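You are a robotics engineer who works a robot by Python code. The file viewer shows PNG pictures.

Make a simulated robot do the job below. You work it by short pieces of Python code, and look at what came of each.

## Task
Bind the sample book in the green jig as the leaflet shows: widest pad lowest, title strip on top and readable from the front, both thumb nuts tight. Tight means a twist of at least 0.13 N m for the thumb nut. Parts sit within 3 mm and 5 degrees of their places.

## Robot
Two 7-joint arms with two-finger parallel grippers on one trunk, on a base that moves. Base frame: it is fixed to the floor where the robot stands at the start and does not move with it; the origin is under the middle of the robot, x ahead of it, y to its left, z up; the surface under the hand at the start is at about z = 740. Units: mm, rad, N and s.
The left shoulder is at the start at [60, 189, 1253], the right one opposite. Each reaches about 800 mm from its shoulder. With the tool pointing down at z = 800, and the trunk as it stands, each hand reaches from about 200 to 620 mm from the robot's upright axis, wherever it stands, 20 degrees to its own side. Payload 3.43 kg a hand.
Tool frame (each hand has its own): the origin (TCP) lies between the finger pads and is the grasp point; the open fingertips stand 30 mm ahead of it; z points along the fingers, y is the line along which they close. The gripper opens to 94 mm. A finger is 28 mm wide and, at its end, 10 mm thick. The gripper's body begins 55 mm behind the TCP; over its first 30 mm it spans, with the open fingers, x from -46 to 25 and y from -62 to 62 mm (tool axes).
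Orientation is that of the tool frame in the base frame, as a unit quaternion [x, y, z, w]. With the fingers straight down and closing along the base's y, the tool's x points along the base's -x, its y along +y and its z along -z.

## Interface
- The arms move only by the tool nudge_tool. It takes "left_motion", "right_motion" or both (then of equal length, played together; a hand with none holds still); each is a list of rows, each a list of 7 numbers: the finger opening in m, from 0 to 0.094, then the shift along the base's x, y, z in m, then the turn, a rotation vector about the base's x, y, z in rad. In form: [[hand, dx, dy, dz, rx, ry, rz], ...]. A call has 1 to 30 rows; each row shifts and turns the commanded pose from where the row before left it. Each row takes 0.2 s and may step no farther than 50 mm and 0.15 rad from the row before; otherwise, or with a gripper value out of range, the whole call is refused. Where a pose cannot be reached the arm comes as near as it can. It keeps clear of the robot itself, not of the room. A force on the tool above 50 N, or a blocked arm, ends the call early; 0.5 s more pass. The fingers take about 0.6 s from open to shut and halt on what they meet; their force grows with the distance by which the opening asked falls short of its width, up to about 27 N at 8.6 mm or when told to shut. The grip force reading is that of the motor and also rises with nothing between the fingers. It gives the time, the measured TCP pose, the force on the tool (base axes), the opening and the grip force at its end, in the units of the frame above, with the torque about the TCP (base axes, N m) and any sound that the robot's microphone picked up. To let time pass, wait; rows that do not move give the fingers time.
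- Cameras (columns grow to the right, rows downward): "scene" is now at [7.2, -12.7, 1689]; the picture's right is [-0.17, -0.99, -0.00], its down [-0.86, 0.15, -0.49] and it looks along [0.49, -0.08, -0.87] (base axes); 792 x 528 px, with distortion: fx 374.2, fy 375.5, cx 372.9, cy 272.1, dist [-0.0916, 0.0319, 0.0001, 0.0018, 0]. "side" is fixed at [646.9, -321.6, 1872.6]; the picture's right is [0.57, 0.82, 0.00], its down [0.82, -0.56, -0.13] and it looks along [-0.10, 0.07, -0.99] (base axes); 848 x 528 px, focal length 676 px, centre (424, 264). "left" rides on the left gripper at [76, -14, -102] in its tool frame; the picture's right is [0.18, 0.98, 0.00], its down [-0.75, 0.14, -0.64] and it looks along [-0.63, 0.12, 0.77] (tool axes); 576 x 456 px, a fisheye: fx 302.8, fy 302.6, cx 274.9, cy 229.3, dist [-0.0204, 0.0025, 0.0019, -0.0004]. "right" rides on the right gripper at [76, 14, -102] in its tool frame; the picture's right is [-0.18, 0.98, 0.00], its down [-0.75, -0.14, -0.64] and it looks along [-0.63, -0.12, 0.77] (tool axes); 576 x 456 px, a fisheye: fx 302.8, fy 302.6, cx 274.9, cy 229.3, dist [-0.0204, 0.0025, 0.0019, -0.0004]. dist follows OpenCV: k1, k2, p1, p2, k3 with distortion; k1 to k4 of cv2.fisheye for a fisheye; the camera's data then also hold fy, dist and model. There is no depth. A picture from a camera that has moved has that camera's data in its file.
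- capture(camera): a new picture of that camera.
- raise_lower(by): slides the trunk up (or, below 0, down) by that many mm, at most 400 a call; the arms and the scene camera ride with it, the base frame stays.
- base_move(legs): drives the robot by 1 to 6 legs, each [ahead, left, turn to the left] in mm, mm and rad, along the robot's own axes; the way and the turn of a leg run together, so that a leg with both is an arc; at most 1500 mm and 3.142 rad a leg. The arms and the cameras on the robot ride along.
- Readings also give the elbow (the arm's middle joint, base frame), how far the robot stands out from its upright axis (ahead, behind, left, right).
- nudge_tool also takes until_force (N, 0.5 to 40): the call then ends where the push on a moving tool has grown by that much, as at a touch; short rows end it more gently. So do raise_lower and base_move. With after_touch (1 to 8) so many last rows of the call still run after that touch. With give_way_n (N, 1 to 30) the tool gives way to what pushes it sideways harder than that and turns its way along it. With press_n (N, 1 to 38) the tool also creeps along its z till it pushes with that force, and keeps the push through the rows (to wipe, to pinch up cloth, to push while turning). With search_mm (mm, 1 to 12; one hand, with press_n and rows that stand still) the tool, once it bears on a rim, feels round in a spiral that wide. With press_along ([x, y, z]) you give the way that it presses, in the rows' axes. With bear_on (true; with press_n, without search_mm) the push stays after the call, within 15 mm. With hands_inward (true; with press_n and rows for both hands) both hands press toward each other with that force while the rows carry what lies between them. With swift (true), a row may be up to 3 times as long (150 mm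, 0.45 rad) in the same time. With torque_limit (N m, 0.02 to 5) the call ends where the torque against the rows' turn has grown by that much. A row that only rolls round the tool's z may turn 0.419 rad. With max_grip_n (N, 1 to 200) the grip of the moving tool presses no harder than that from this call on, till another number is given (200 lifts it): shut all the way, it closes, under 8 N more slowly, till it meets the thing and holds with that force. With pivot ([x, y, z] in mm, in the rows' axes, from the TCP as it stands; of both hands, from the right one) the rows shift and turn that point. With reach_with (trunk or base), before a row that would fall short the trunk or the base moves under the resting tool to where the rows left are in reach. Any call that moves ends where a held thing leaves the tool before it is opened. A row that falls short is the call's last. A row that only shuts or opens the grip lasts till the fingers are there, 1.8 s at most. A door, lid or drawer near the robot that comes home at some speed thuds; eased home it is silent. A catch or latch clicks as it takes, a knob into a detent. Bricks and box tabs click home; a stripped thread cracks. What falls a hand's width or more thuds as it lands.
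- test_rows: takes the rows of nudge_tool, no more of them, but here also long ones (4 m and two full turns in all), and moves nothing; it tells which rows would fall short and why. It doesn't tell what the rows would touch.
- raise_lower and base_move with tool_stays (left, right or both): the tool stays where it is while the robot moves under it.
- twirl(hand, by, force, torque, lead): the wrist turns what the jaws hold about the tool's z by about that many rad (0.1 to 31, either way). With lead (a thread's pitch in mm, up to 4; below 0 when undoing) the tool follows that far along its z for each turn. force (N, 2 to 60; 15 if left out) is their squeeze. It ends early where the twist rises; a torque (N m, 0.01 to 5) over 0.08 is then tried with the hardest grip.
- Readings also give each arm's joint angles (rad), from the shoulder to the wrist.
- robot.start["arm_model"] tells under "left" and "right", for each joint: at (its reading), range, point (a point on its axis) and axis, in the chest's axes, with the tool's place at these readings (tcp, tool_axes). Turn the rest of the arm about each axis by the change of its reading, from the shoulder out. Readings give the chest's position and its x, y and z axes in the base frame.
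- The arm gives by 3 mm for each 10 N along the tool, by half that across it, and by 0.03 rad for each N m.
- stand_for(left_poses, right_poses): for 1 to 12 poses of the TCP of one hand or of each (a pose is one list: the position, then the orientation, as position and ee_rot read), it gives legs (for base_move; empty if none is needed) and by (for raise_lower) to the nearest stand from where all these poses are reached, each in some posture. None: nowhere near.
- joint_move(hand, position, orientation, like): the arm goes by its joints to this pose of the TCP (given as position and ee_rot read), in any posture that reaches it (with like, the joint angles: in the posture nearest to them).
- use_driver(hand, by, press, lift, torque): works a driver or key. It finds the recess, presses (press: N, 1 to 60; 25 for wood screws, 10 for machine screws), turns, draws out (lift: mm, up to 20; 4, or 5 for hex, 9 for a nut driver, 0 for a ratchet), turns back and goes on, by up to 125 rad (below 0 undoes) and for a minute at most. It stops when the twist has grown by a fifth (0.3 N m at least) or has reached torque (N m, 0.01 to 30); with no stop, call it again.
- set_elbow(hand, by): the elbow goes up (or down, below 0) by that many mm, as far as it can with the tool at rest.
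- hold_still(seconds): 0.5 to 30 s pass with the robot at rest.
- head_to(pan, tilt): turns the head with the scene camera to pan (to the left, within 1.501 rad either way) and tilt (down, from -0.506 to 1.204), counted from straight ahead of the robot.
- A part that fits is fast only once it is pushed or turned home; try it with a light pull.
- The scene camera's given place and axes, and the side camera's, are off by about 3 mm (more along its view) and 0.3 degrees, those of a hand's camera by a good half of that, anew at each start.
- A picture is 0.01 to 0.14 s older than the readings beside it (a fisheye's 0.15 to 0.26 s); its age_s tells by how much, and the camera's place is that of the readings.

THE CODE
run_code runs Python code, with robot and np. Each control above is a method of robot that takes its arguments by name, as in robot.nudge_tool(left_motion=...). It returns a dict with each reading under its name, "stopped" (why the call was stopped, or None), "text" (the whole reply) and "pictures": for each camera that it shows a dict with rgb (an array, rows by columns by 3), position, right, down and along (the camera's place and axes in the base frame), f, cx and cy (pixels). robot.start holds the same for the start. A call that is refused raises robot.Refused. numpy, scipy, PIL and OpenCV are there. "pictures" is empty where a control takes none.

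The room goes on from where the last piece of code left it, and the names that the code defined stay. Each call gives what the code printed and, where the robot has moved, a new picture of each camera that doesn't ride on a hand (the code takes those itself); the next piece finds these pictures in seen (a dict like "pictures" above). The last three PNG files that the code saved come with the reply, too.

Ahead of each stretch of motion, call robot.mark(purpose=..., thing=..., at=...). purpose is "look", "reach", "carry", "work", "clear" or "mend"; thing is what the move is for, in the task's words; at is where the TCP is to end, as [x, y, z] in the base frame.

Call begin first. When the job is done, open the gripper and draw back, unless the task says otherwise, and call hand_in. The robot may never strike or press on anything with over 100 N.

Request:
begin()

```text
The code runs in /workdir/runs/start0.
time: 0.0
left_position: [383.3, 155.7, 1053.6]
left_ee_rot: [0.001, 1.0, 0.0, 0.0]
left_contact_force: [-0.2, -0.4, -0.3]
left_torque: [0.0, 0.0, 0.0]
left_width: 94.1
left_grasp_force: 0.1
left_joint angles: [-0.101, 0.321, 0.447, 1.969, 0.0, 0.405, 0.101]
left_elbow: [242.6, 167.7, 1492.7]
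right_position: [300.5, -454.7, 1089.4]
right_ee_rot: [-0.001, 1.0, 0.0, -0.001]
right_contact_force: [0.5, -0.6, -0.3]
right_torque: [0.03, -0.04, 0.0]
right_width: 93.9
right_grasp_force: 0.1
right_joint angles: [0.834, 0.138, 0.726, 1.623, 0.0, 0.656, -0.834]
right_elbow: [170.4, -309.1, 1489.2]
trunk travel left (down, up): [-825.0, 165.0]
robot x, y, heading: [-1.3, 3.5, -0.001]
stands out: [429.0, 251.0, 260.0, 516.0]
chest position: [1.2, -0.9, 1252.4]
chest axes: [[1.0, 0.0, -0.0011], [0.0, 1.0, 0.0008], [0.0011, -0.0008, 1.0]]
head pan, tilt: [-0.171, 1.054]
at 0 s; pictures: scene, side
```

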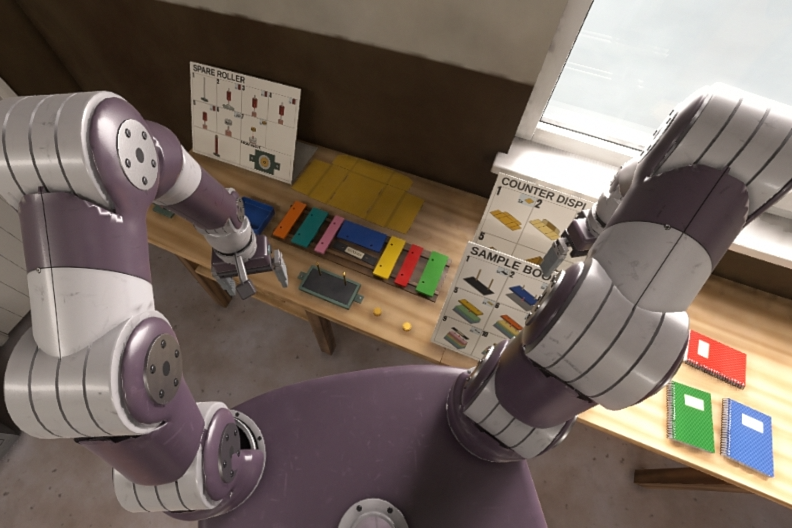

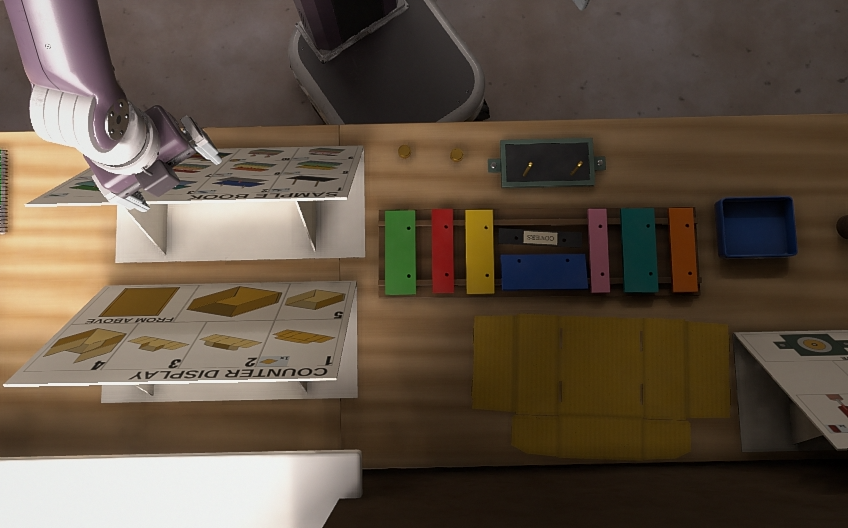

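```python
import cv2, json
from PIL import Image
st=robot.start
print(st.keys())
P={}
for c in ['scene','side','left','right']:
    r=robot.capture(camera=c)
    p=r['pictures'][c]; P[c]=p
    print(c,{k:(v if k!='rgb' else v.shape) for k,v in p.items()})
    Image.fromarray(p['rgb']).save(f'{c}0.png')
def crop(img,x0,y0,x1,y1,s,name):
    im=Image.fromarray(img).crop((x0,y0,x1,y1)).resize((int((x1-x0)*s),int((y1-y0)*s)),Image.BICUBIC); im.save(name); return im
crop(P['scene']['rgb'],420,220,620,380,6,'a.png')
Image.fromarray(P['right']['rgb']).resize((1152,912),Image.BICUBIC).save('b.png')
Image.fromarray(P['left']['rgb']).resize((1152,912),Image.BICUBIC).save('c.png')
print(st['arm_model'])
```

```text
dict_keys(['stopped', 'text', 'time', 'left_position', 'left_ee_rot', 'left_contact_force', 'left_torque', 'left_width', 'left_grasp_force', 'left_joint angles', 'left_elbow', 'right_position', 'right_ee_rot', 'right_contact_force', 'right_torque', 'right_width', 'right_grasp_force', 'right_joint angles', 'right_elbow', 'trunk travel left (down, up)', 'robot x, y, heading', 'stands out', 'chest position', 'chest axes', 'head pan, tilt', 'pictures', 'arm_model'])
scene {'position': array([   7.2,  -12.7, 1689. ]), 'right': array([-1.708e-01, -9.853e-01, -6.000e-04]), 'down': array([-0.8571,  0.1489, -0.4932]), 'along': array([ 0.486 , -0.0837, -0.8699]), 'f': 374.2, 'cx': 372.9, 'cy': 272.1, 'fy': 375.5, 'dist': array([-0.0916,  0.0319,  0.0001,  0.0018,  0.    ]), 'model': 'radial', 'age_s': 0.119, 'rgb': (528, 792, 3)}
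side {'position': array([ 646.9, -321.6, 1872.6]), 'right': array([0.5664, 0.8241, 0.    ]), 'down': array([ 0.8176, -0.562 , -0.1252]), 'along': array([-0.1031,  0.0709, -0.9921]), 'f': 675.9, 'cx': 424.0, 'cy': 264.0, 'age_s': 0.122, 'rgb': (528, 848, 3)}
left {'position': array([ 307.9,  140. , 1155.1]), 'right': array([-1.848e-01,  9.828e-01,  8.000e-04]), 'down': array([0.7542, 0.1413, 0.6412]), 'along': array([ 0.6301,  0.1191, -0.7673]), 'f': 302.8, 'cx': 274.9, 'cy': 229.3, 'fy': 302.6, 'dist': array([-0.0204,  0.0025,  0.0019, -0.0004]), 'model': 'fisheye', 'age_s': 0.204, 'rgb': (456, 576, 3)}
right {'position': array([ 224.9, -439.8, 1191.3]), 'right': array([ 0.186 ,  0.9825, -0.    ]), 'down': array([ 0.7539, -0.1427,  0.6412]), 'along': array([ 0.6301, -0.1192, -0.7673]), 'f': 302.8, 'cx': 274.9, 'cy': 229.3, 'fy': 302.6, 'dist': array([-0.0204,  0.0025,  0.0019, -0.0004]), 'model': 'fisheye', 'age_s': 0.235, 'rgb': (456, 576, 3)}
{'left': {'at': [-0.10088, 0.32062, 0.44646, 1.96873, 0.0, 0.40561, 0.10071], 'range': [[-2.25147, 2.25147], [-0.31416, 2.70526], [-0.45379, 1.65806], [0.03491, 2.56563], [-2.86234, 2.86234], [-2.00713, 0.95993], [-3.00197, 3.00197]], 'point': [[58.7, 189.8, -99.7], [58.6, 189.9, 0.3], [108.2, 184.9, 151.0], [242.5, 171.4, 241.4], [308.3, 164.7, 175.7], [380.7, 157.3, 6.8], [380.8, 157.2, -63.2]], 'axis': [[-0.0011, 0.0008, 1.0], [0.1006, 0.9949, -0.0007], [0.1006, 0.9949, -0.0007], [0.1006, 0.9949, -0.0007], [-0.3937, 0.0405, 0.9183], [0.1006, 0.9949, -0.0007], [-0.0012, 0.0008, 1.0]], 'slides': [False, False, False, False, False, False, False], 'tcp': [381.0, 157.1, -198.2], 'tool_axes': [[-1.0, 0.0001, -0.0012], [0.0001, 1.0, -0.0008], [0.0012, -0.0008, -1.0]]}, 'right': {'at': [0.83357, 0.13701, 0.72641, 1.62263, 0.0, 0.65555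, -0.83374], 'range': [[-2.25147, 2.25147], [-0.31416, 2.70526], [-0.45379, 1.65806], [0.03491, 2.56563], [-2.86234, 2.86234], [-2.00713, 0.95993], [-3.00197, 3.00197]], 'point': [[58.7, -187.9, -99.4], [58.6, -187.8, 0.6], [73.0, -203.7, 157.9], [169.1, -309.7, 234.9], [223.1, -369.2, 187.6], [298.7, -452.3, 41.9], [298.8, -452.4, -28.1]], 'axis': [[0.0011, -0.0008, -1.0], [0.7404, 0.6722, 0.0003], [0.7404, 0.6722, 0.0003], [0.7404, 0.6722, 0.0003], [0.4107, -0.452, -0.7918], [0.7404, 0.6722, 0.0003], [0.0012, -0.0009, -1.0]], 'slides': [False, False, False, False, False, False, False], 'tcp': [298.9, -452.5, -163.1], 'tool_axes': [[-1.0, -0.0001, -0.0012], [-0.0001, 1.0, -0.0009], [0.0012, -0.0009, -1.0]]}}
at 0 s; pictures: a.png, b.png, c.png
```

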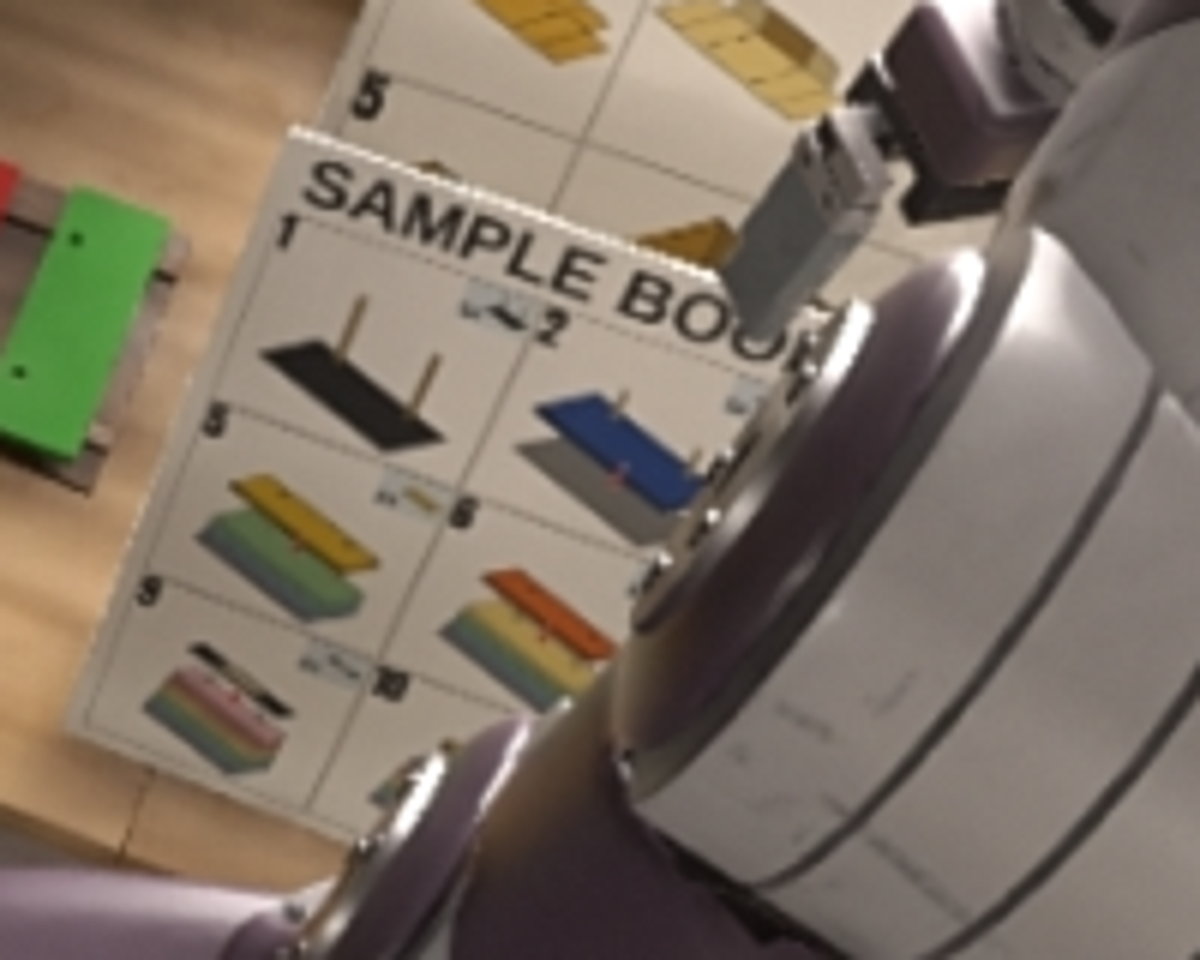

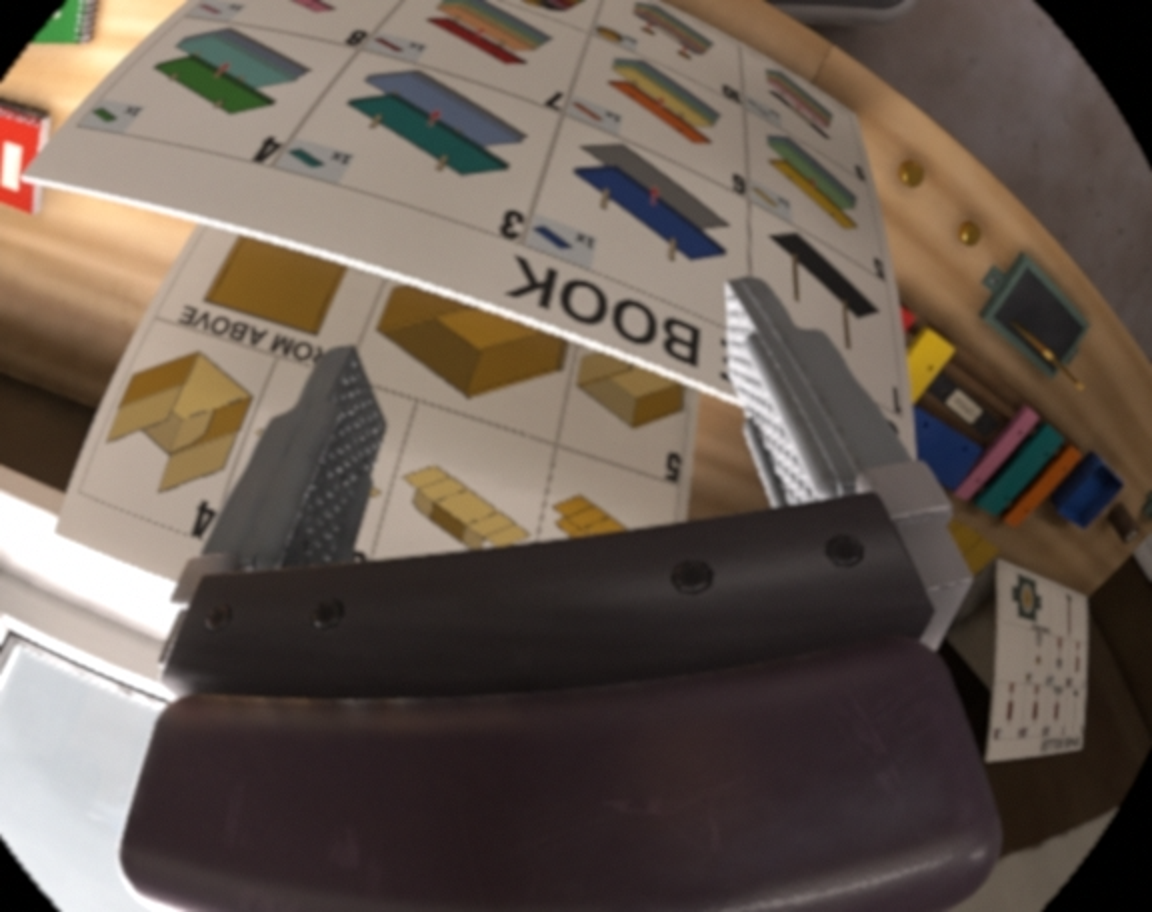

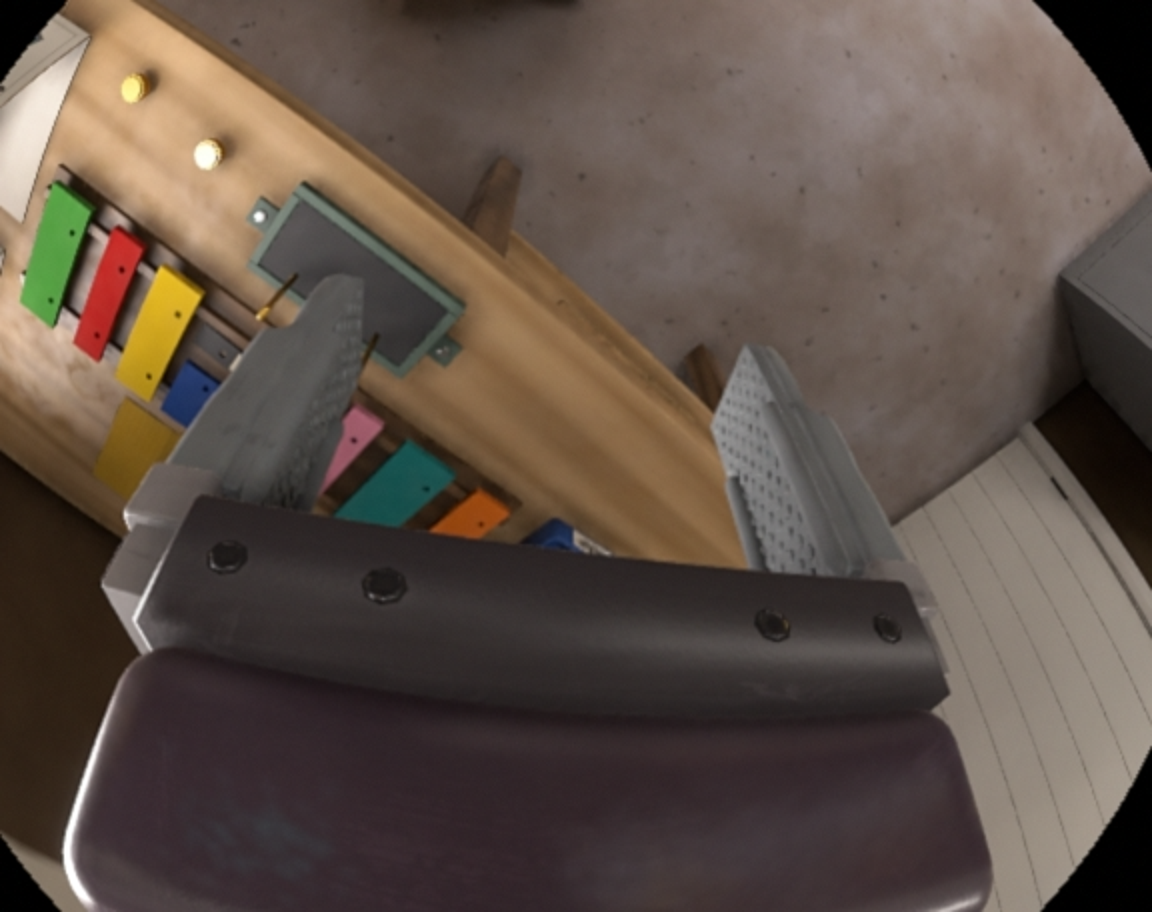

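```python
from scipy.spatial.transform import Rotation as Rot
def camR(p):
    R=np.array([p['right'],p['down'],p['along']],float)
    U,S,Vt=np.linalg.svd(R); return U@Vt
def Kof(p): return np.array([[p['f'],0,p['cx']],[0,p.get('fy',p['f']),p['cy']],[0,0,1.]])
def proj(p,X):
    X=np.asarray(X,float); sh=X.shape[:-1]
    Xc=(X.reshape(-1,3)-p['position'])@camR(p).T
    m=p.get('model'); fx=p['f']; fy=p.get('fy',fx)
    if m=='fisheye':
        r=np.hypot(Xc[:,0],Xc[:,1]); th=np.arctan2(r,Xc[:,2]); k=p['dist']
        td=th*(1+k[0]*th**2+k[1]*th**4+k[2]*th**6+k[3]*th**8)
        x=Xc[:,0]/np.maximum(r,1e-9)*td; y=Xc[:,1]/np.maximum(r,1e-9)*td
    else:
        x=Xc[:,0]/Xc[:,2]; y=Xc[:,1]/Xc[:,2]
        if 'dist' in p:
            k1,k2,p1,p2,k3=p['dist']; r2=x*x+y*y; g=1+k1*r2+k2*r2**2+k3*r2**3
            x,y=x*g+2*p1*x*y+p2*(r2+2*x*x), y*g+p1*(r2+2*y*y)+2*p2*x*y
    return np.stack([fx*x+p['cx'],fy*y+p['cy']],-1).reshape(sh+(2,))
def ray(p,uv):
    uv=np.asarray(uv,float); sh=uv.shape[:-1]; uv=uv.reshape(-1,2)
    m=p.get('model'); fx=p['f']; fy=p.get('fy',fx)
    x=(uv[:,0]-p['cx'])/fx; y=(uv[:,1]-p['cy'])/fy
    if m=='fisheye':
        td=np.hypot(x,y); th=td.copy(); k=p['dist']
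        for i in range(20): th=td/(1+k[0]*th**2+k[1]*th**4+k[2]*th**6+k[3]*th**8)
        d=np.stack([x/np.maximum(td,1e-9)*np.sin(th),y/np.maximum(td,1e-9)*np.sin(th),np.cos(th)],-1)
    else:
        if 'dist' in p:
            q=cv2.undistortPoints(uv.reshape(-1,1,2),Kof(p),np.array(p['dist'],float)).reshape(-1,2); x,y=q[:,0],q[:,1]
        d=np.stack([x,y,np.ones_like(x)],-1); d/=np.linalg.norm(d,axis=1,keepdims=True)
    return (d@camR(p)).reshape(sh+(3,))
def onz(p,uv,z):
    d=ray(p,uv); t=(z-p['position'][2])/d[...,2]; return p['position']+d*t[...,None]
def tri(obs):
    A=np.zeros((3,3)); b=np.zeros(3)
    for p,uv in obs:
        d=ray(p,uv); M=np.eye(3)-np.outer(d,d); A+=M; b+=M@p['position']
    X=np.linalg.solve(A,b)
    return X,[np.round(proj(p,X)-uv,1) for p,uv in obs]
def avgcap(c,n=6):
    ims=[]
    for i in range(n):
        p=robot.capture(camera=c)['pictures'][c]; ims.append(p['rgb'].astype(float))
    p=dict(p); p['rgb']=np.clip(np.mean(ims,0)+.5,0,255).astype(np.uint8); p['sd']=np.std(ims,0).mean(); return p
def warp(p,O,U,V,u0,u1,v0,v1,s):
    us=np.arange(u0,u1,1/s); vs=np.arange(v0,v1,1/s)
    X=np.asarray(O,float)+us[None,:,None]*np.asarray(U)+vs[:,None,None]*np.asarray(V)
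    m=proj(p,X).astype(np.float32)
    return cv2.remap(p['rgb'],m[...,0],m[...,1],cv2.INTER_CUBIC)
def gam(im,g=0.6): return (255*(im/255.)**g).astype(np.uint8)
for c in ['scene','side','left','right']:
    P[c]=avgcap(c,4); print(c,P[c]['sd'])
P0=dict(P)
crop(gam(P['side']['rgb']),370,120,720,310,4.4,'a.png')
crop(gam(P['scene']['rgb'],.8),260,190,460,340,7,'b.png')
im=crop(P['side']['rgb'],10,130,380,220,4.2,'c.png').rotate(180); im.resize((im.width,im.height*2)).save('c.png')
```

```text
scene 0.6045722386831538
side 0.6028172315357462
left 4.5553156321329045
right 3.2318692948253807
at 0 s; pictures: a.png, b.png, c.png
```

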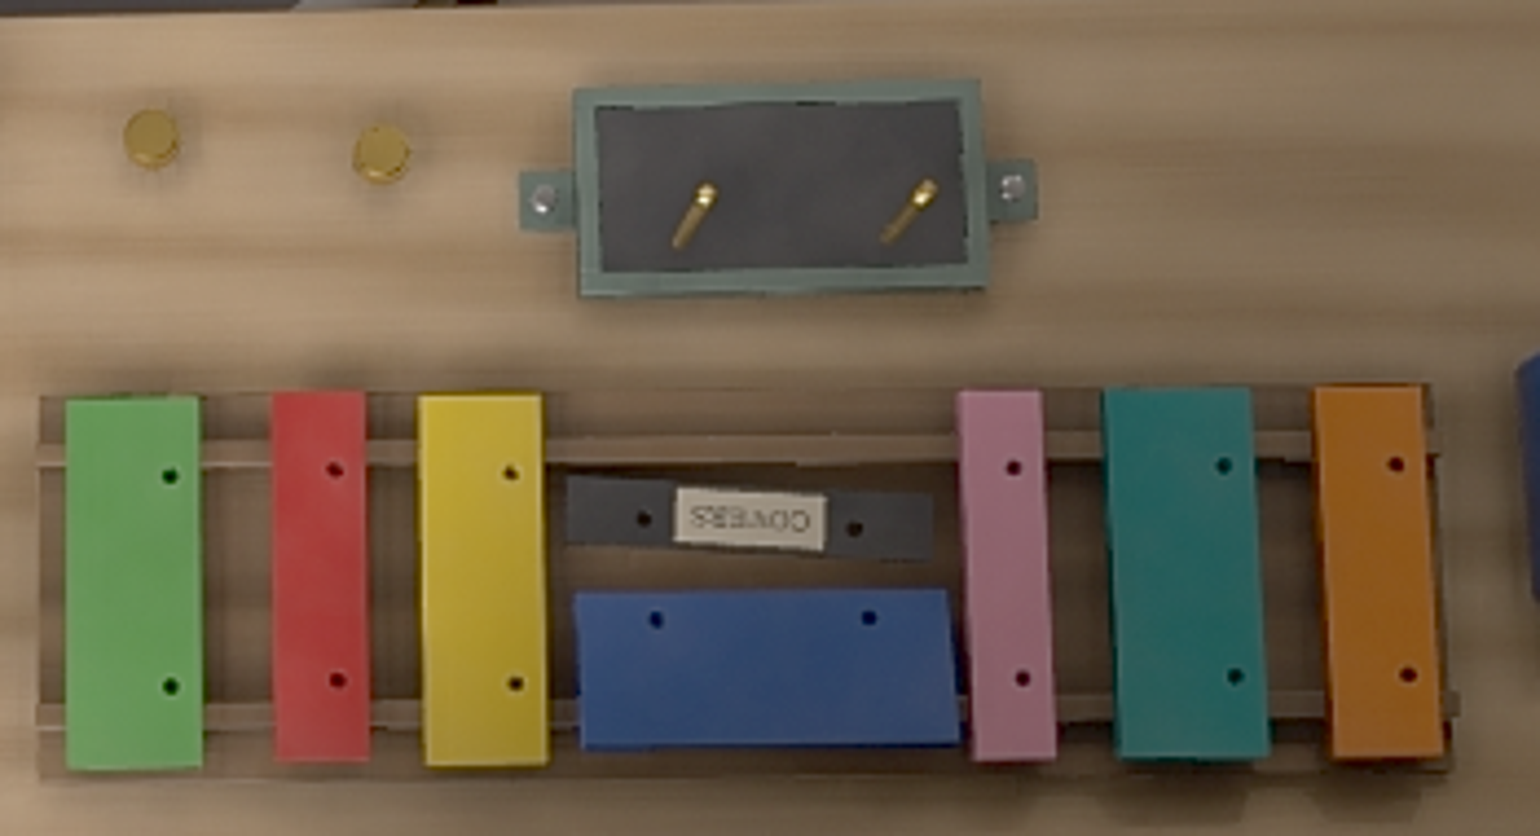

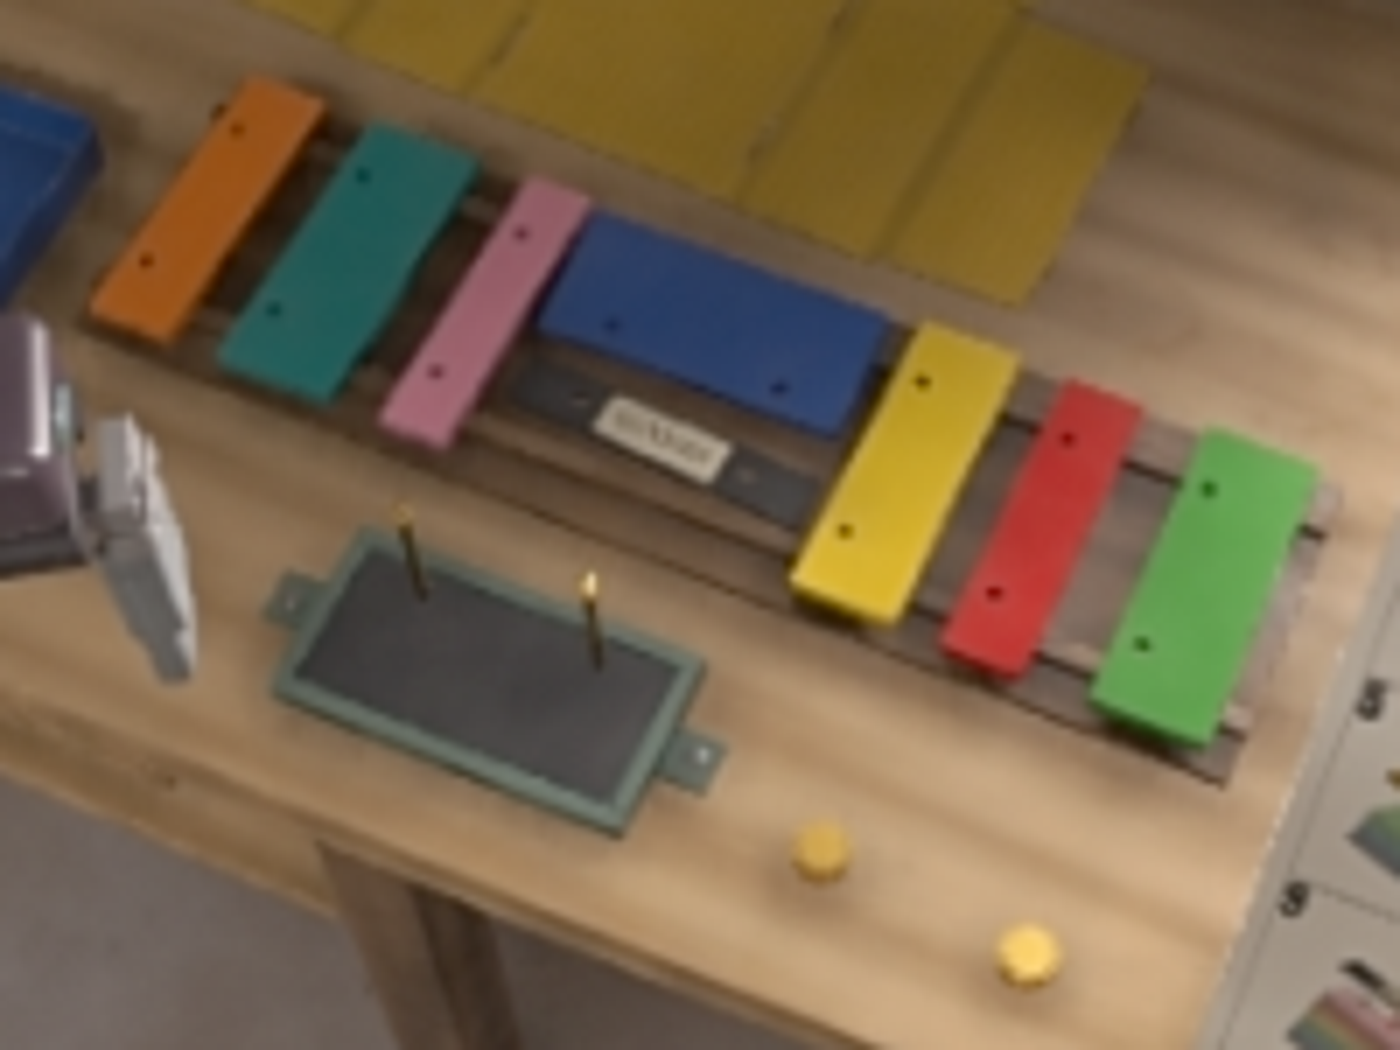

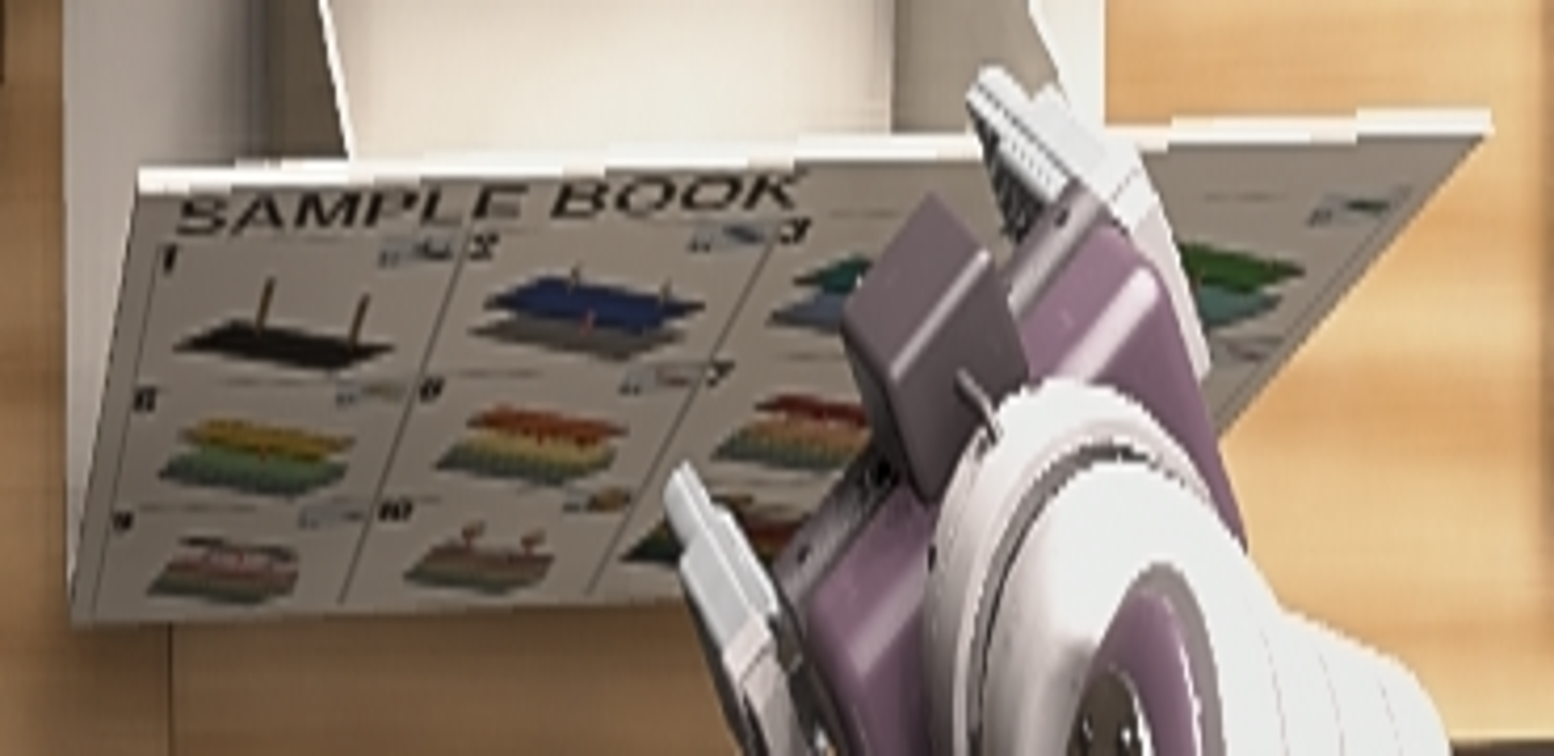

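```python
S=lambda x,y:np.array([370+x/4.4-.5,120+y/4.4-.5])
C=lambda x,y:np.array([260+x/7-.5,190+y/7-.5])
L=lambda x,y:np.array([x/2-.5,y/2-.5])
feats={
'green_f':(S(170,476),C(1142,644),L(72,233)),'green_b':(S(171,686),C(1209,488),L(50,303)),
'red_f':(S(335,470),C(994,593),L(125,266)),'red_b':(S(338,680),C(1067,438),L(97,335)),
'yel_f':(S(511,472),C(845,530),L(178,314)),'yel_b':(S(516,684),C(922,381),L(149,376)),
'pink_f':(S(1014,467),C(436,372),L(353,440)),'pink_b':(S(1023,678),C(521,233),None),
'teal_f':(S(1224,465),C(273,310),L(427,488)),'teal_b':(S(1235,676),C(363,175),None),
'or_f':(S(1396,464),C(146,261),L(483,526)),'or_b':(S(1408,675),C(237,129),None),
'blue_r':(S(656,619),C(780,387),L(205,388)),'blue_l':(S(869,617),C(612,324),None),
'blue_fr':(S(575,593),C(836,436),L(189,362)),'blue_fl':(S(947,589),C(541,325),None),'blue_br':(S(582,745),C(888,317),L(161,408)),'blue_bl':(S(961,741),C(597,209),None),
'tit_r':(S(644,519),C(746,474),L(225,354)),'tit_l':(S(854,528),C(580,399),None),
'postR_bot':(S(678,244),C(599,667),L(296,275)),'postL_bot':(S(886,238),C(424,599),L(376,336)),
'postR_top':(S(708,188),C(589,574),L(259,319)),'postL_top':(S(930,184),C(401,508),None),
'scrR':(S(543,199),C(699,756),L(260,215)),'scrL':(S(1013,187),C(291,601),L(445,351)),
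'jig_fr':(S(573,90),C(620,827),L(303,183)),'jig_fl':(S(981,79),C(274,685),L(466,309)),'jig_br':(S(580,293),C(706,660),L(249,265)),'jig_bl':(S(988,285),C(366,527),L(401,377)),
'nut1':(S(381,152),C(821,850),L(208,154)),'nut2':(S(152,136),C(1028,953),L(134,89)),
}
eU=np.array([0.8241,-0.5664,0]); eV=np.array([0.5664,0.8241,0])
for k,(s,c,l) in feats.items():
    obs=[(P['side'],s),(P['scene'],c)]
    X2,e2=tri(obs)
    if l is not None: obs.append((P['left'],l))
    X,e=tri(obs); print(k,np.round(X2,1),np.round(X,1),'uv',round(X2@eU,1),round(X2@eV,1),e)
```

```text
green_f [ 467.2 -231.2  771.3] [ 466.3 -231.1  765.2] uv 516.0 74.1 [array([-0.8,  0.3]), array([-0.6,  1.2]), array([-0.7,  2. ])]
green_b [ 533.  -275.6  771.4] [ 532.9 -275.8  766.2] uv 595.3 74.8 [array([-0.7,  0.4]), array([-0.5,  0.9]), array([-0.5,  1.3])]
red_f [ 500.4 -178.5  770.2] [ 499.3 -178.   761.6] uv 513.5 136.4 [array([-0.8,  0.3]), array([-0.6,  1.8]), array([-0.9,  3. ])]
red_b [ 566.4 -223.2  771.9] [ 566.  -223.3  764.7] uv 593.2 136.9 [array([-1. ,  0.4]), array([-0.5,  1.4]), array([-0.4,  2.3])]
yel_f [ 538.7 -124.6  771.6] [ 537.8 -124.2  765.4] uv 514.5 202.5 [array([-1. ,  0.2]), array([-0.4,  1.3]), array([-0.4,  2.6])]
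yel_b [ 605.1 -169.4  771. ] [ 604.7 -169.4  764.2] uv 594.6 203.1 [array([-1.2,  0.4]), array([-0.4,  1.3]), array([-0.2,  2.4])]
pink_f [644.2  31.9 772.1] [643.7  32.3 765.5] uv 512.8 391.2 [array([-1.6,  0.5]), array([-0.2,  1.3]), array([0.4, 2.9])]
pink_b [710.4 -12.4 771.9] [710.4 -12.4 771.9] uv 592.5 392.2 [array([-0.5,  0.1]), array([-0.3, -0.1])]
teal_f [688.4  97.7 771.9] [688.8  99.1 763.6] uv 511.9 470.5 [array([-1.3,  0.8]), array([-0.2,  1.5]), array([0.2, 2.7])]
teal_b [754.5  53.1 772. ] [754.5  53.1 772. ] uv 591.7 471.1 [array([-0.5,  0.1]), array([-0.3, -0.1])]
or_f [724.7 151.2 771.7] [725.8 153.3 763.9] uv 511.6 535.0 [array([-0.9,  0.9]), array([-0.5,  1.2]), array([-0.3,  1.9])]
or_b [790.9 106.8 771.7] [790.9 106.8 771.7] uv 591.3 536.0 [array([-0.3,  0.1]), array([-0.2, -0.1])]
blue_r [ 614.9 -110.9  766.8] [ 614.2 -110.9  759.8] uv 569.6 256.9 [array([-1.2,  0.3]), array([-0.2,  1.4]), array([0. , 2.8])]
blue_l [659.4 -45.  766.8] [659.4 -45.  766.8] uv 568.9 336.4 [array([-0.6,  0.1]), array([-0.3, -0.1])]
blue_fr [ 589.3 -130.   763.1] [ 590.  -129.   754.6] uv 559.3 226.7 [array([-0.4,  0.8]), array([-0.8,  1.3]), array([-1.1,  1.7])]
blue_fl [667.2 -14.3 763.1] [667.2 -14.3 763.1] uv 557.9 366.1 [array([-1. ,  0.2]), array([-0.5, -0.2])]
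blue_br [ 638.  -161.9  773. ] [ 637.9 -161.9  766.1] uv 617.4 228.0 [array([-0.8,  0.4]), array([-0.2,  1.3]), array([-0.1,  2.3])]
blue_bl [716.  -46.3 774.3] [716.  -46.3 774.3] uv 616.3 367.4 [array([-0.8,  0.2]), array([-0.4, -0.1])]
tit_r [580.8 -90.6 757.1] [580.4 -90.1 751.1] uv 530.0 254.3 [array([-0.8,  0.3]), array([-0.3,  1.2]), array([-0.3,  2.1])]
tit_l [628.9 -27.1 758.5] [628.9 -27.1 758.5] uv 533.6 333.9 [array([-0.3,  0.1]), array([-0.2, -0. ])]
postR_bot [501.1 -17.7 757.5] [499.7 -17.6 754.2] uv 423.0 269.2 [array([-1. , -0.1]), array([-0.1,  0.9]), array([0. , 2.4])]
postL_bot [544.3  49.  757.7] [543.3  48.8 755.2] uv 420.8 348.7 [array([-1.4,  0.1]), array([-0.2,  0.6]), array([0.4, 2. ])]
postR_top [500.3 -18.4 834.3] [499.4 -17.4 828.2] uv 422.7 268.2 [array([-1.1,  0.4]), array([-0.6,  1.4]), array([-0.7,  3. ])]
postL_top [543.8  49.2 830.5] [543.8  49.2 830.5] uv 420.2 348.5 [array([-0.9,  0.3]), array([-0.5, -0.2])]
scrR [456.5 -50.6 755.7] [455.1 -49.8 750.5] uv 404.9 216.9 [array([-1.3,  0.1]), array([-0.7,  1.2]), array([-0.7,  2.7])]
scrL [555.4 103.3 752.8] [554.1 103.4 748.4] uv 399.3 399.7 [array([-1.5,  0.2]), array([-0. ,  1.1]), array([0.5, 2.9])]
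jig_fr [429.  -16.4 760.4] [427.5 -14.8 754. ] uv 362.8 229.5 [array([-0.5,  0. ]), array([-0.5,  1.5]), array([-1.4,  2.8])]
jig_fl [514.1 113.5 761.4] [512.6 114.8 755.1] uv 359.4 384.7 [array([-2.3,  0.5]), array([-0.9,  1.3]), array([-0.4,  3.5])]
jig_br [495.7 -60.4 759.7] [494.9 -59.5 753.5] uv 442.8 231.0 [array([-0.6,  0.2]), array([-0.5,  1.3]), array([-0.8,  2.3])]
jig_bl [581.4  69.4 759.5] [580.5  70.  753.9] uv 439.8 386.5 [array([-1.7,  0.4]), array([-0.3,  1.1]), array([0.2, 2.9])]
nut1 [406.9 -91.4 759.1] [405.6 -90.8 755.6] uv 387.1 155.1 [array([-0.7, -0.1]), array([-0.4,  0.9]), array([-0.6,  2. ])]
nut2 [ 351.7 -160.8  759.7] [ 350.8 -160.1  755.2] uv 380.9 66.7 [array([-0.4,  0.2]), array([-0.6,  0.9]), array([-1. ,  1.4])]
at 0 s; pictures: none, as the robot has not moved
```

```python
uv=lambda X:np.round([X@eU,X@eV,X[2]],1)
X,e=tri([(P['scene'],np.array([327,351.])),(P['left'],L(508,165))]); print('leg',X,uv(X),e)
for px in [(322,351),(333,353),(218,304),(229,302)]: print('leg floor',uv(onz(P['scene'],px,0)))
for px in [L(497,158),L(521,170),L(690,350),L(705,345)]: print('leg floor L',uv(onz(P['left'],px,0)))
for px in [(340,124),(600,119),(840,114)]: print('edge',uv(onz(P['side'],px,740)))
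X,e=tri([(P['scene'],np.array([468.3,241.3])),(P['side'],np.array([347,198]))]); print('leaflet TL',X,uv(X),e)
X,e=tri([(P['right'],L(24,180)),(P['side'],np.array([25,205]))]); print('leaflet TR',X,uv(X),e)
for z in (200,300):
  print(z,[np.round(onz(P['side'],px,z)[:2]) .tolist() for px in [(290,50),(300,25),(325,122),(486,85),(470,120),(430,0)]])
crop(gam(P['side']['rgb']),250,0,620,140,4,'a.png')
crop(gam(P['scene']['rgb']),120,220,480,420,4,'b.png')
Image.fromarray(gam(P['scene']['rgb'])).resize((1584,1056),Image.BICUBIC).save('c.png')
```

```text
leg [548.25576839 105.60005062  64.98915918] [392.  397.6  65. ] [array([-0.5,  0.6]), array([-0.8,  0.5])]
leg floor [400.9 434.2   0. ]
leg floor [414.1 383.1   0. ]
leg floor [ 390.2 1026.8    0. ]
leg floor [423.4 981.7   0. ]
leg floor L [405.4 380.    0. ]
leg floor L [391.6 429.6   0. ]
leg floor L [412.2 967.9   0. ]
leg floor L [379.1 981.1   0. ]
edge [327.7 -44.3 740. ]
edge [318.7 406.9 740. ]
edge [309.7 824.2 740. ]
leaflet TL [ 427.93671645 -295.64446813 1010.28906141] [ 520.1   -1.3 1010.3] [array([-1.1, -0.2]), array([-1.8,  0.2])]
leaflet TR [ 197.88393626 -645.04294508 1006.24787239] [ 528.4 -419.5 1006.2] [array([-0.3, -0.1]), array([0.2, 0.1])]
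200 [[-186.0, -172.0], [-229.0, -113.0], [27.0, -203.0], [180.0, 194.0], [233.0, 106.0], [-93.0, 206.0]]
300 [[-136.0, -181.0], [-176.0, -125.0], [64.0, -210.0], [208.0, 163.0], [258.0, 80.0], [-49.0, 175.0]]
at 0 s; pictures: a.png, b.png, c.png
```

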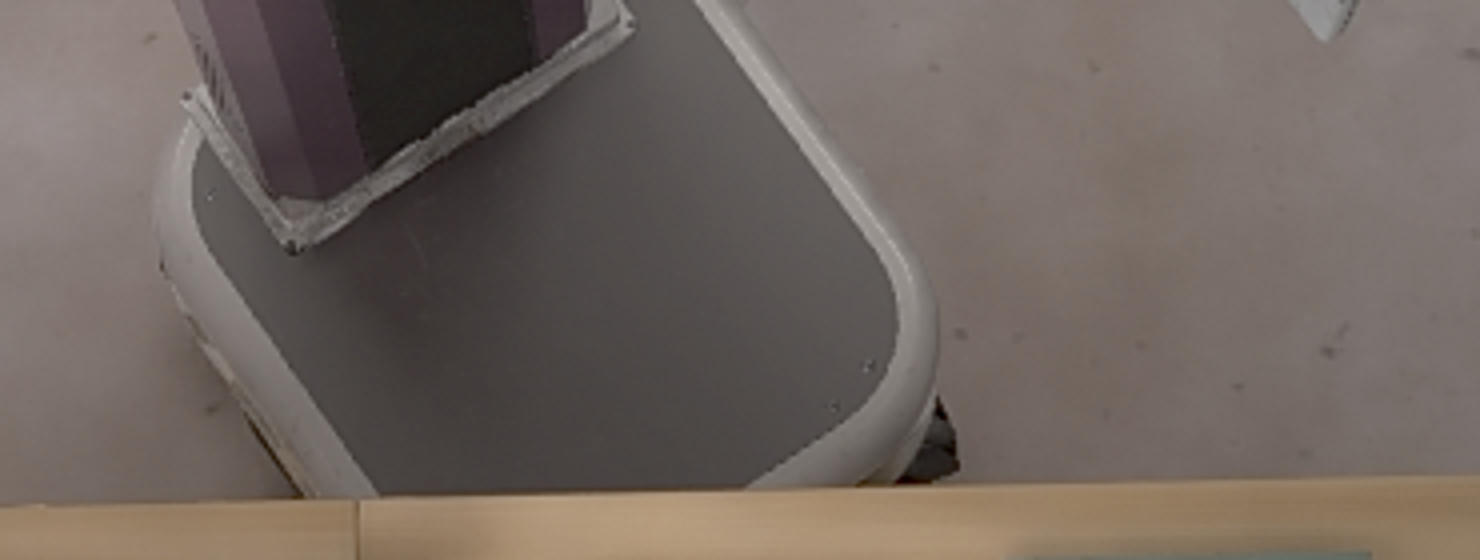

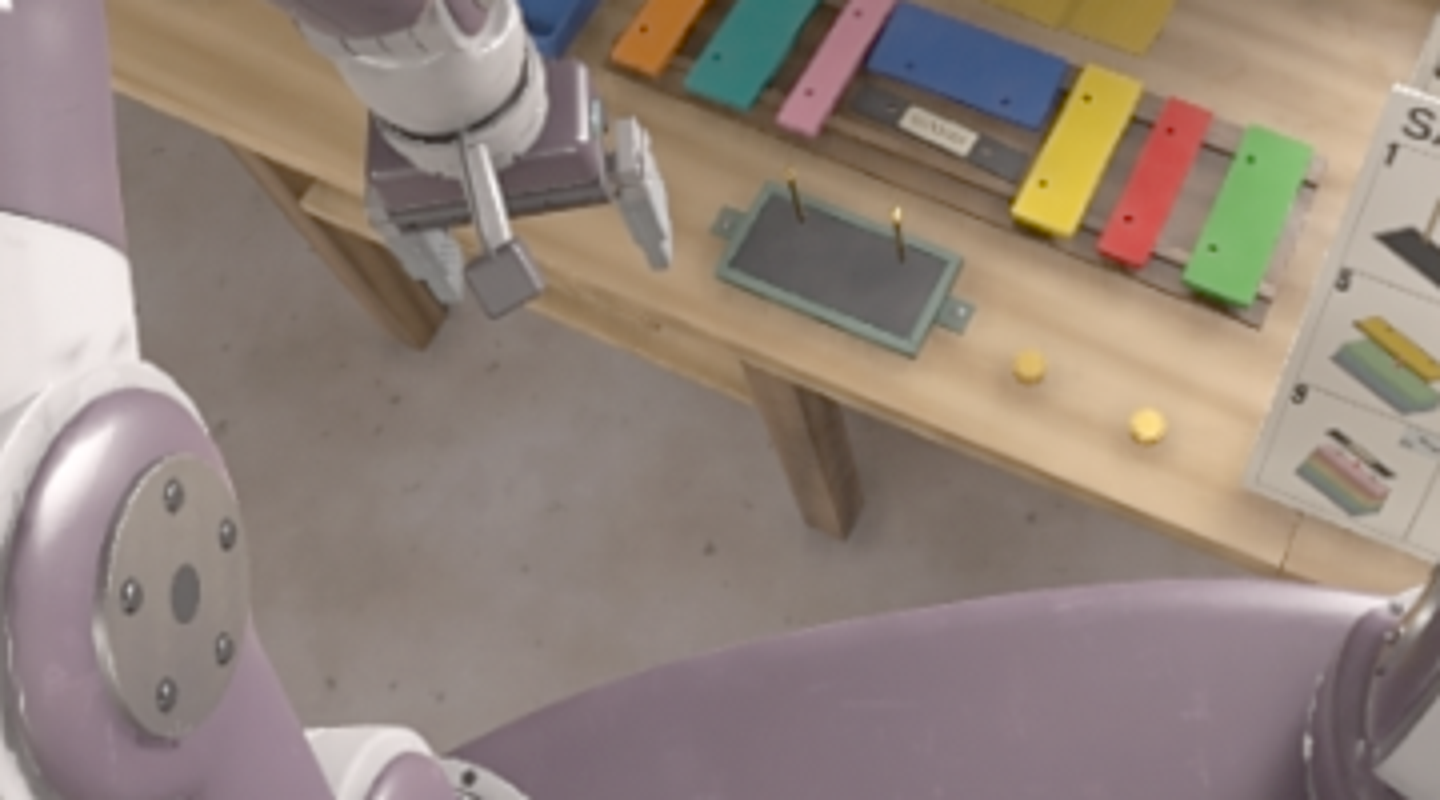

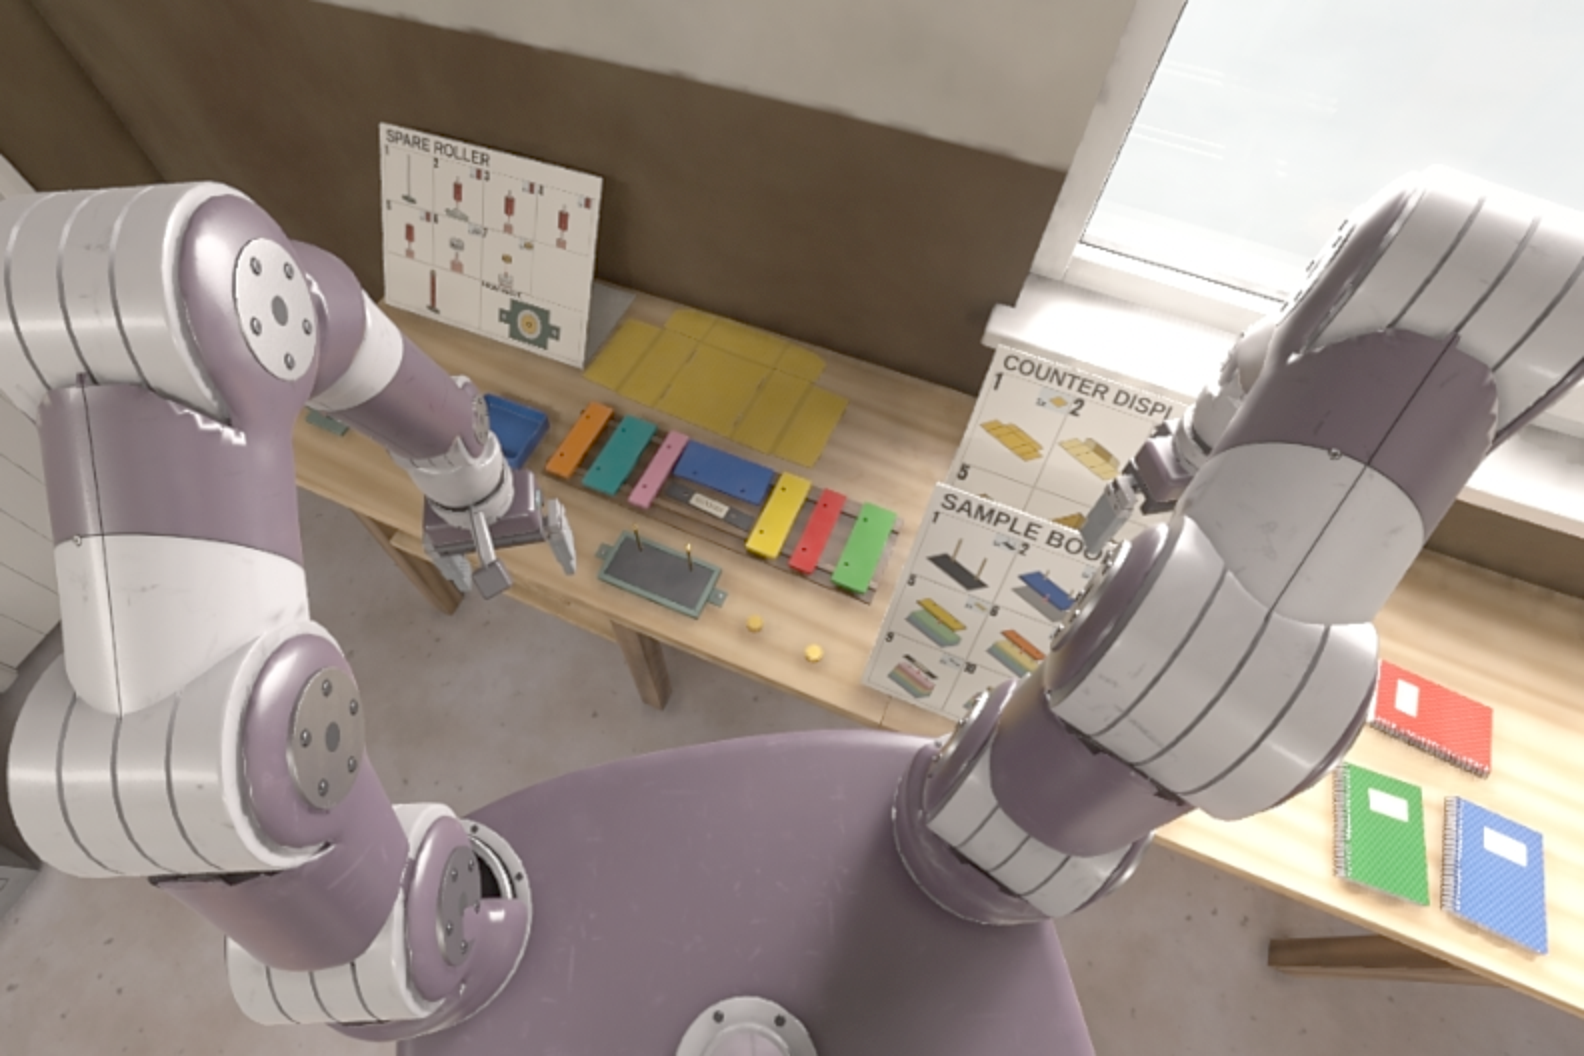

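```python
P0['left']=avgcap('left',10)
th=-0.59
X=70*eU+105*eV
Vm=np.array([[np.sin(th)/th,-(1-np.cos(th))/th],[(1-np.cos(th))/th,np.sin(th)/th]])
al=np.linalg.solve(Vm,X[:2]); print(al)
end=X+Rot.from_rotvec([0,0,th]).apply(st['left_position'])
robot.mark(purpose='reach',thing='widest (blue) pad',at=[float(v) for v in end])
r=robot.base_move(legs=[[float(al[0]),float(al[1]),th]]); print(r['text'])
P1={c:avgcap(c,8 if c in('left','right') else 3) for c in ['scene','side','left','right']}
Image.fromarray(P1['right']['rgb']).resize((1440,1140),Image.BICUBIC).rotate(180).save('b.png')
Image.fromarray(P1['left']['rgb']).resize((1440,1140),Image.BICUBIC).save('c.png')
```

```text
[99.91019285 80.07646567]
time: 2.2
left_position: [521.5, -39.0, 1053.8]
left_ee_rot: [0.293, 0.956, 0.001, 0.0]
left_contact_force: [0.1, 0.0, -0.1]
left_torque: [0.02, -0.02, -0.01]
left_width: 94.1
left_grasp_force: 0.1
left_joint angles: [-0.101, 0.319, 0.447, 1.97, -0.002, 0.405, 0.103]
left_elbow: [415.9, 47.9, 1490.0]
right_position: [111.2, -497.3, 1088.5]
right_ee_rot: [0.293, 0.956, 0.001, -0.001]
right_contact_force: [-0.9, 0.9, 0.6]
right_torque: [-0.05, 0.0, -0.03]
right_width: 93.9
right_grasp_force: 0.0
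right_joint angles: [0.834, 0.136, 0.726, 1.623, 0.0, 0.658, -0.834]
right_elbow: [84.8, -307.4, 1489.1]
trunk travel left (down, up): [-825.0, 165.0]
robot x, y, heading: [116.1, 46.1, -0.597]
stands out: [428.0, 263.0, 261.0, 517.0]
chest position: [118.0, 45.2, 1252.6]
chest axes: [[0.8278, -0.561, -0.0003], [0.561, 0.8278, 0.0011], [-0.0003, -0.0011, 1.0]]
head pan, tilt: [-0.171, 1.054]
at 2 s; pictures: scene, side, b.png, c.png
```

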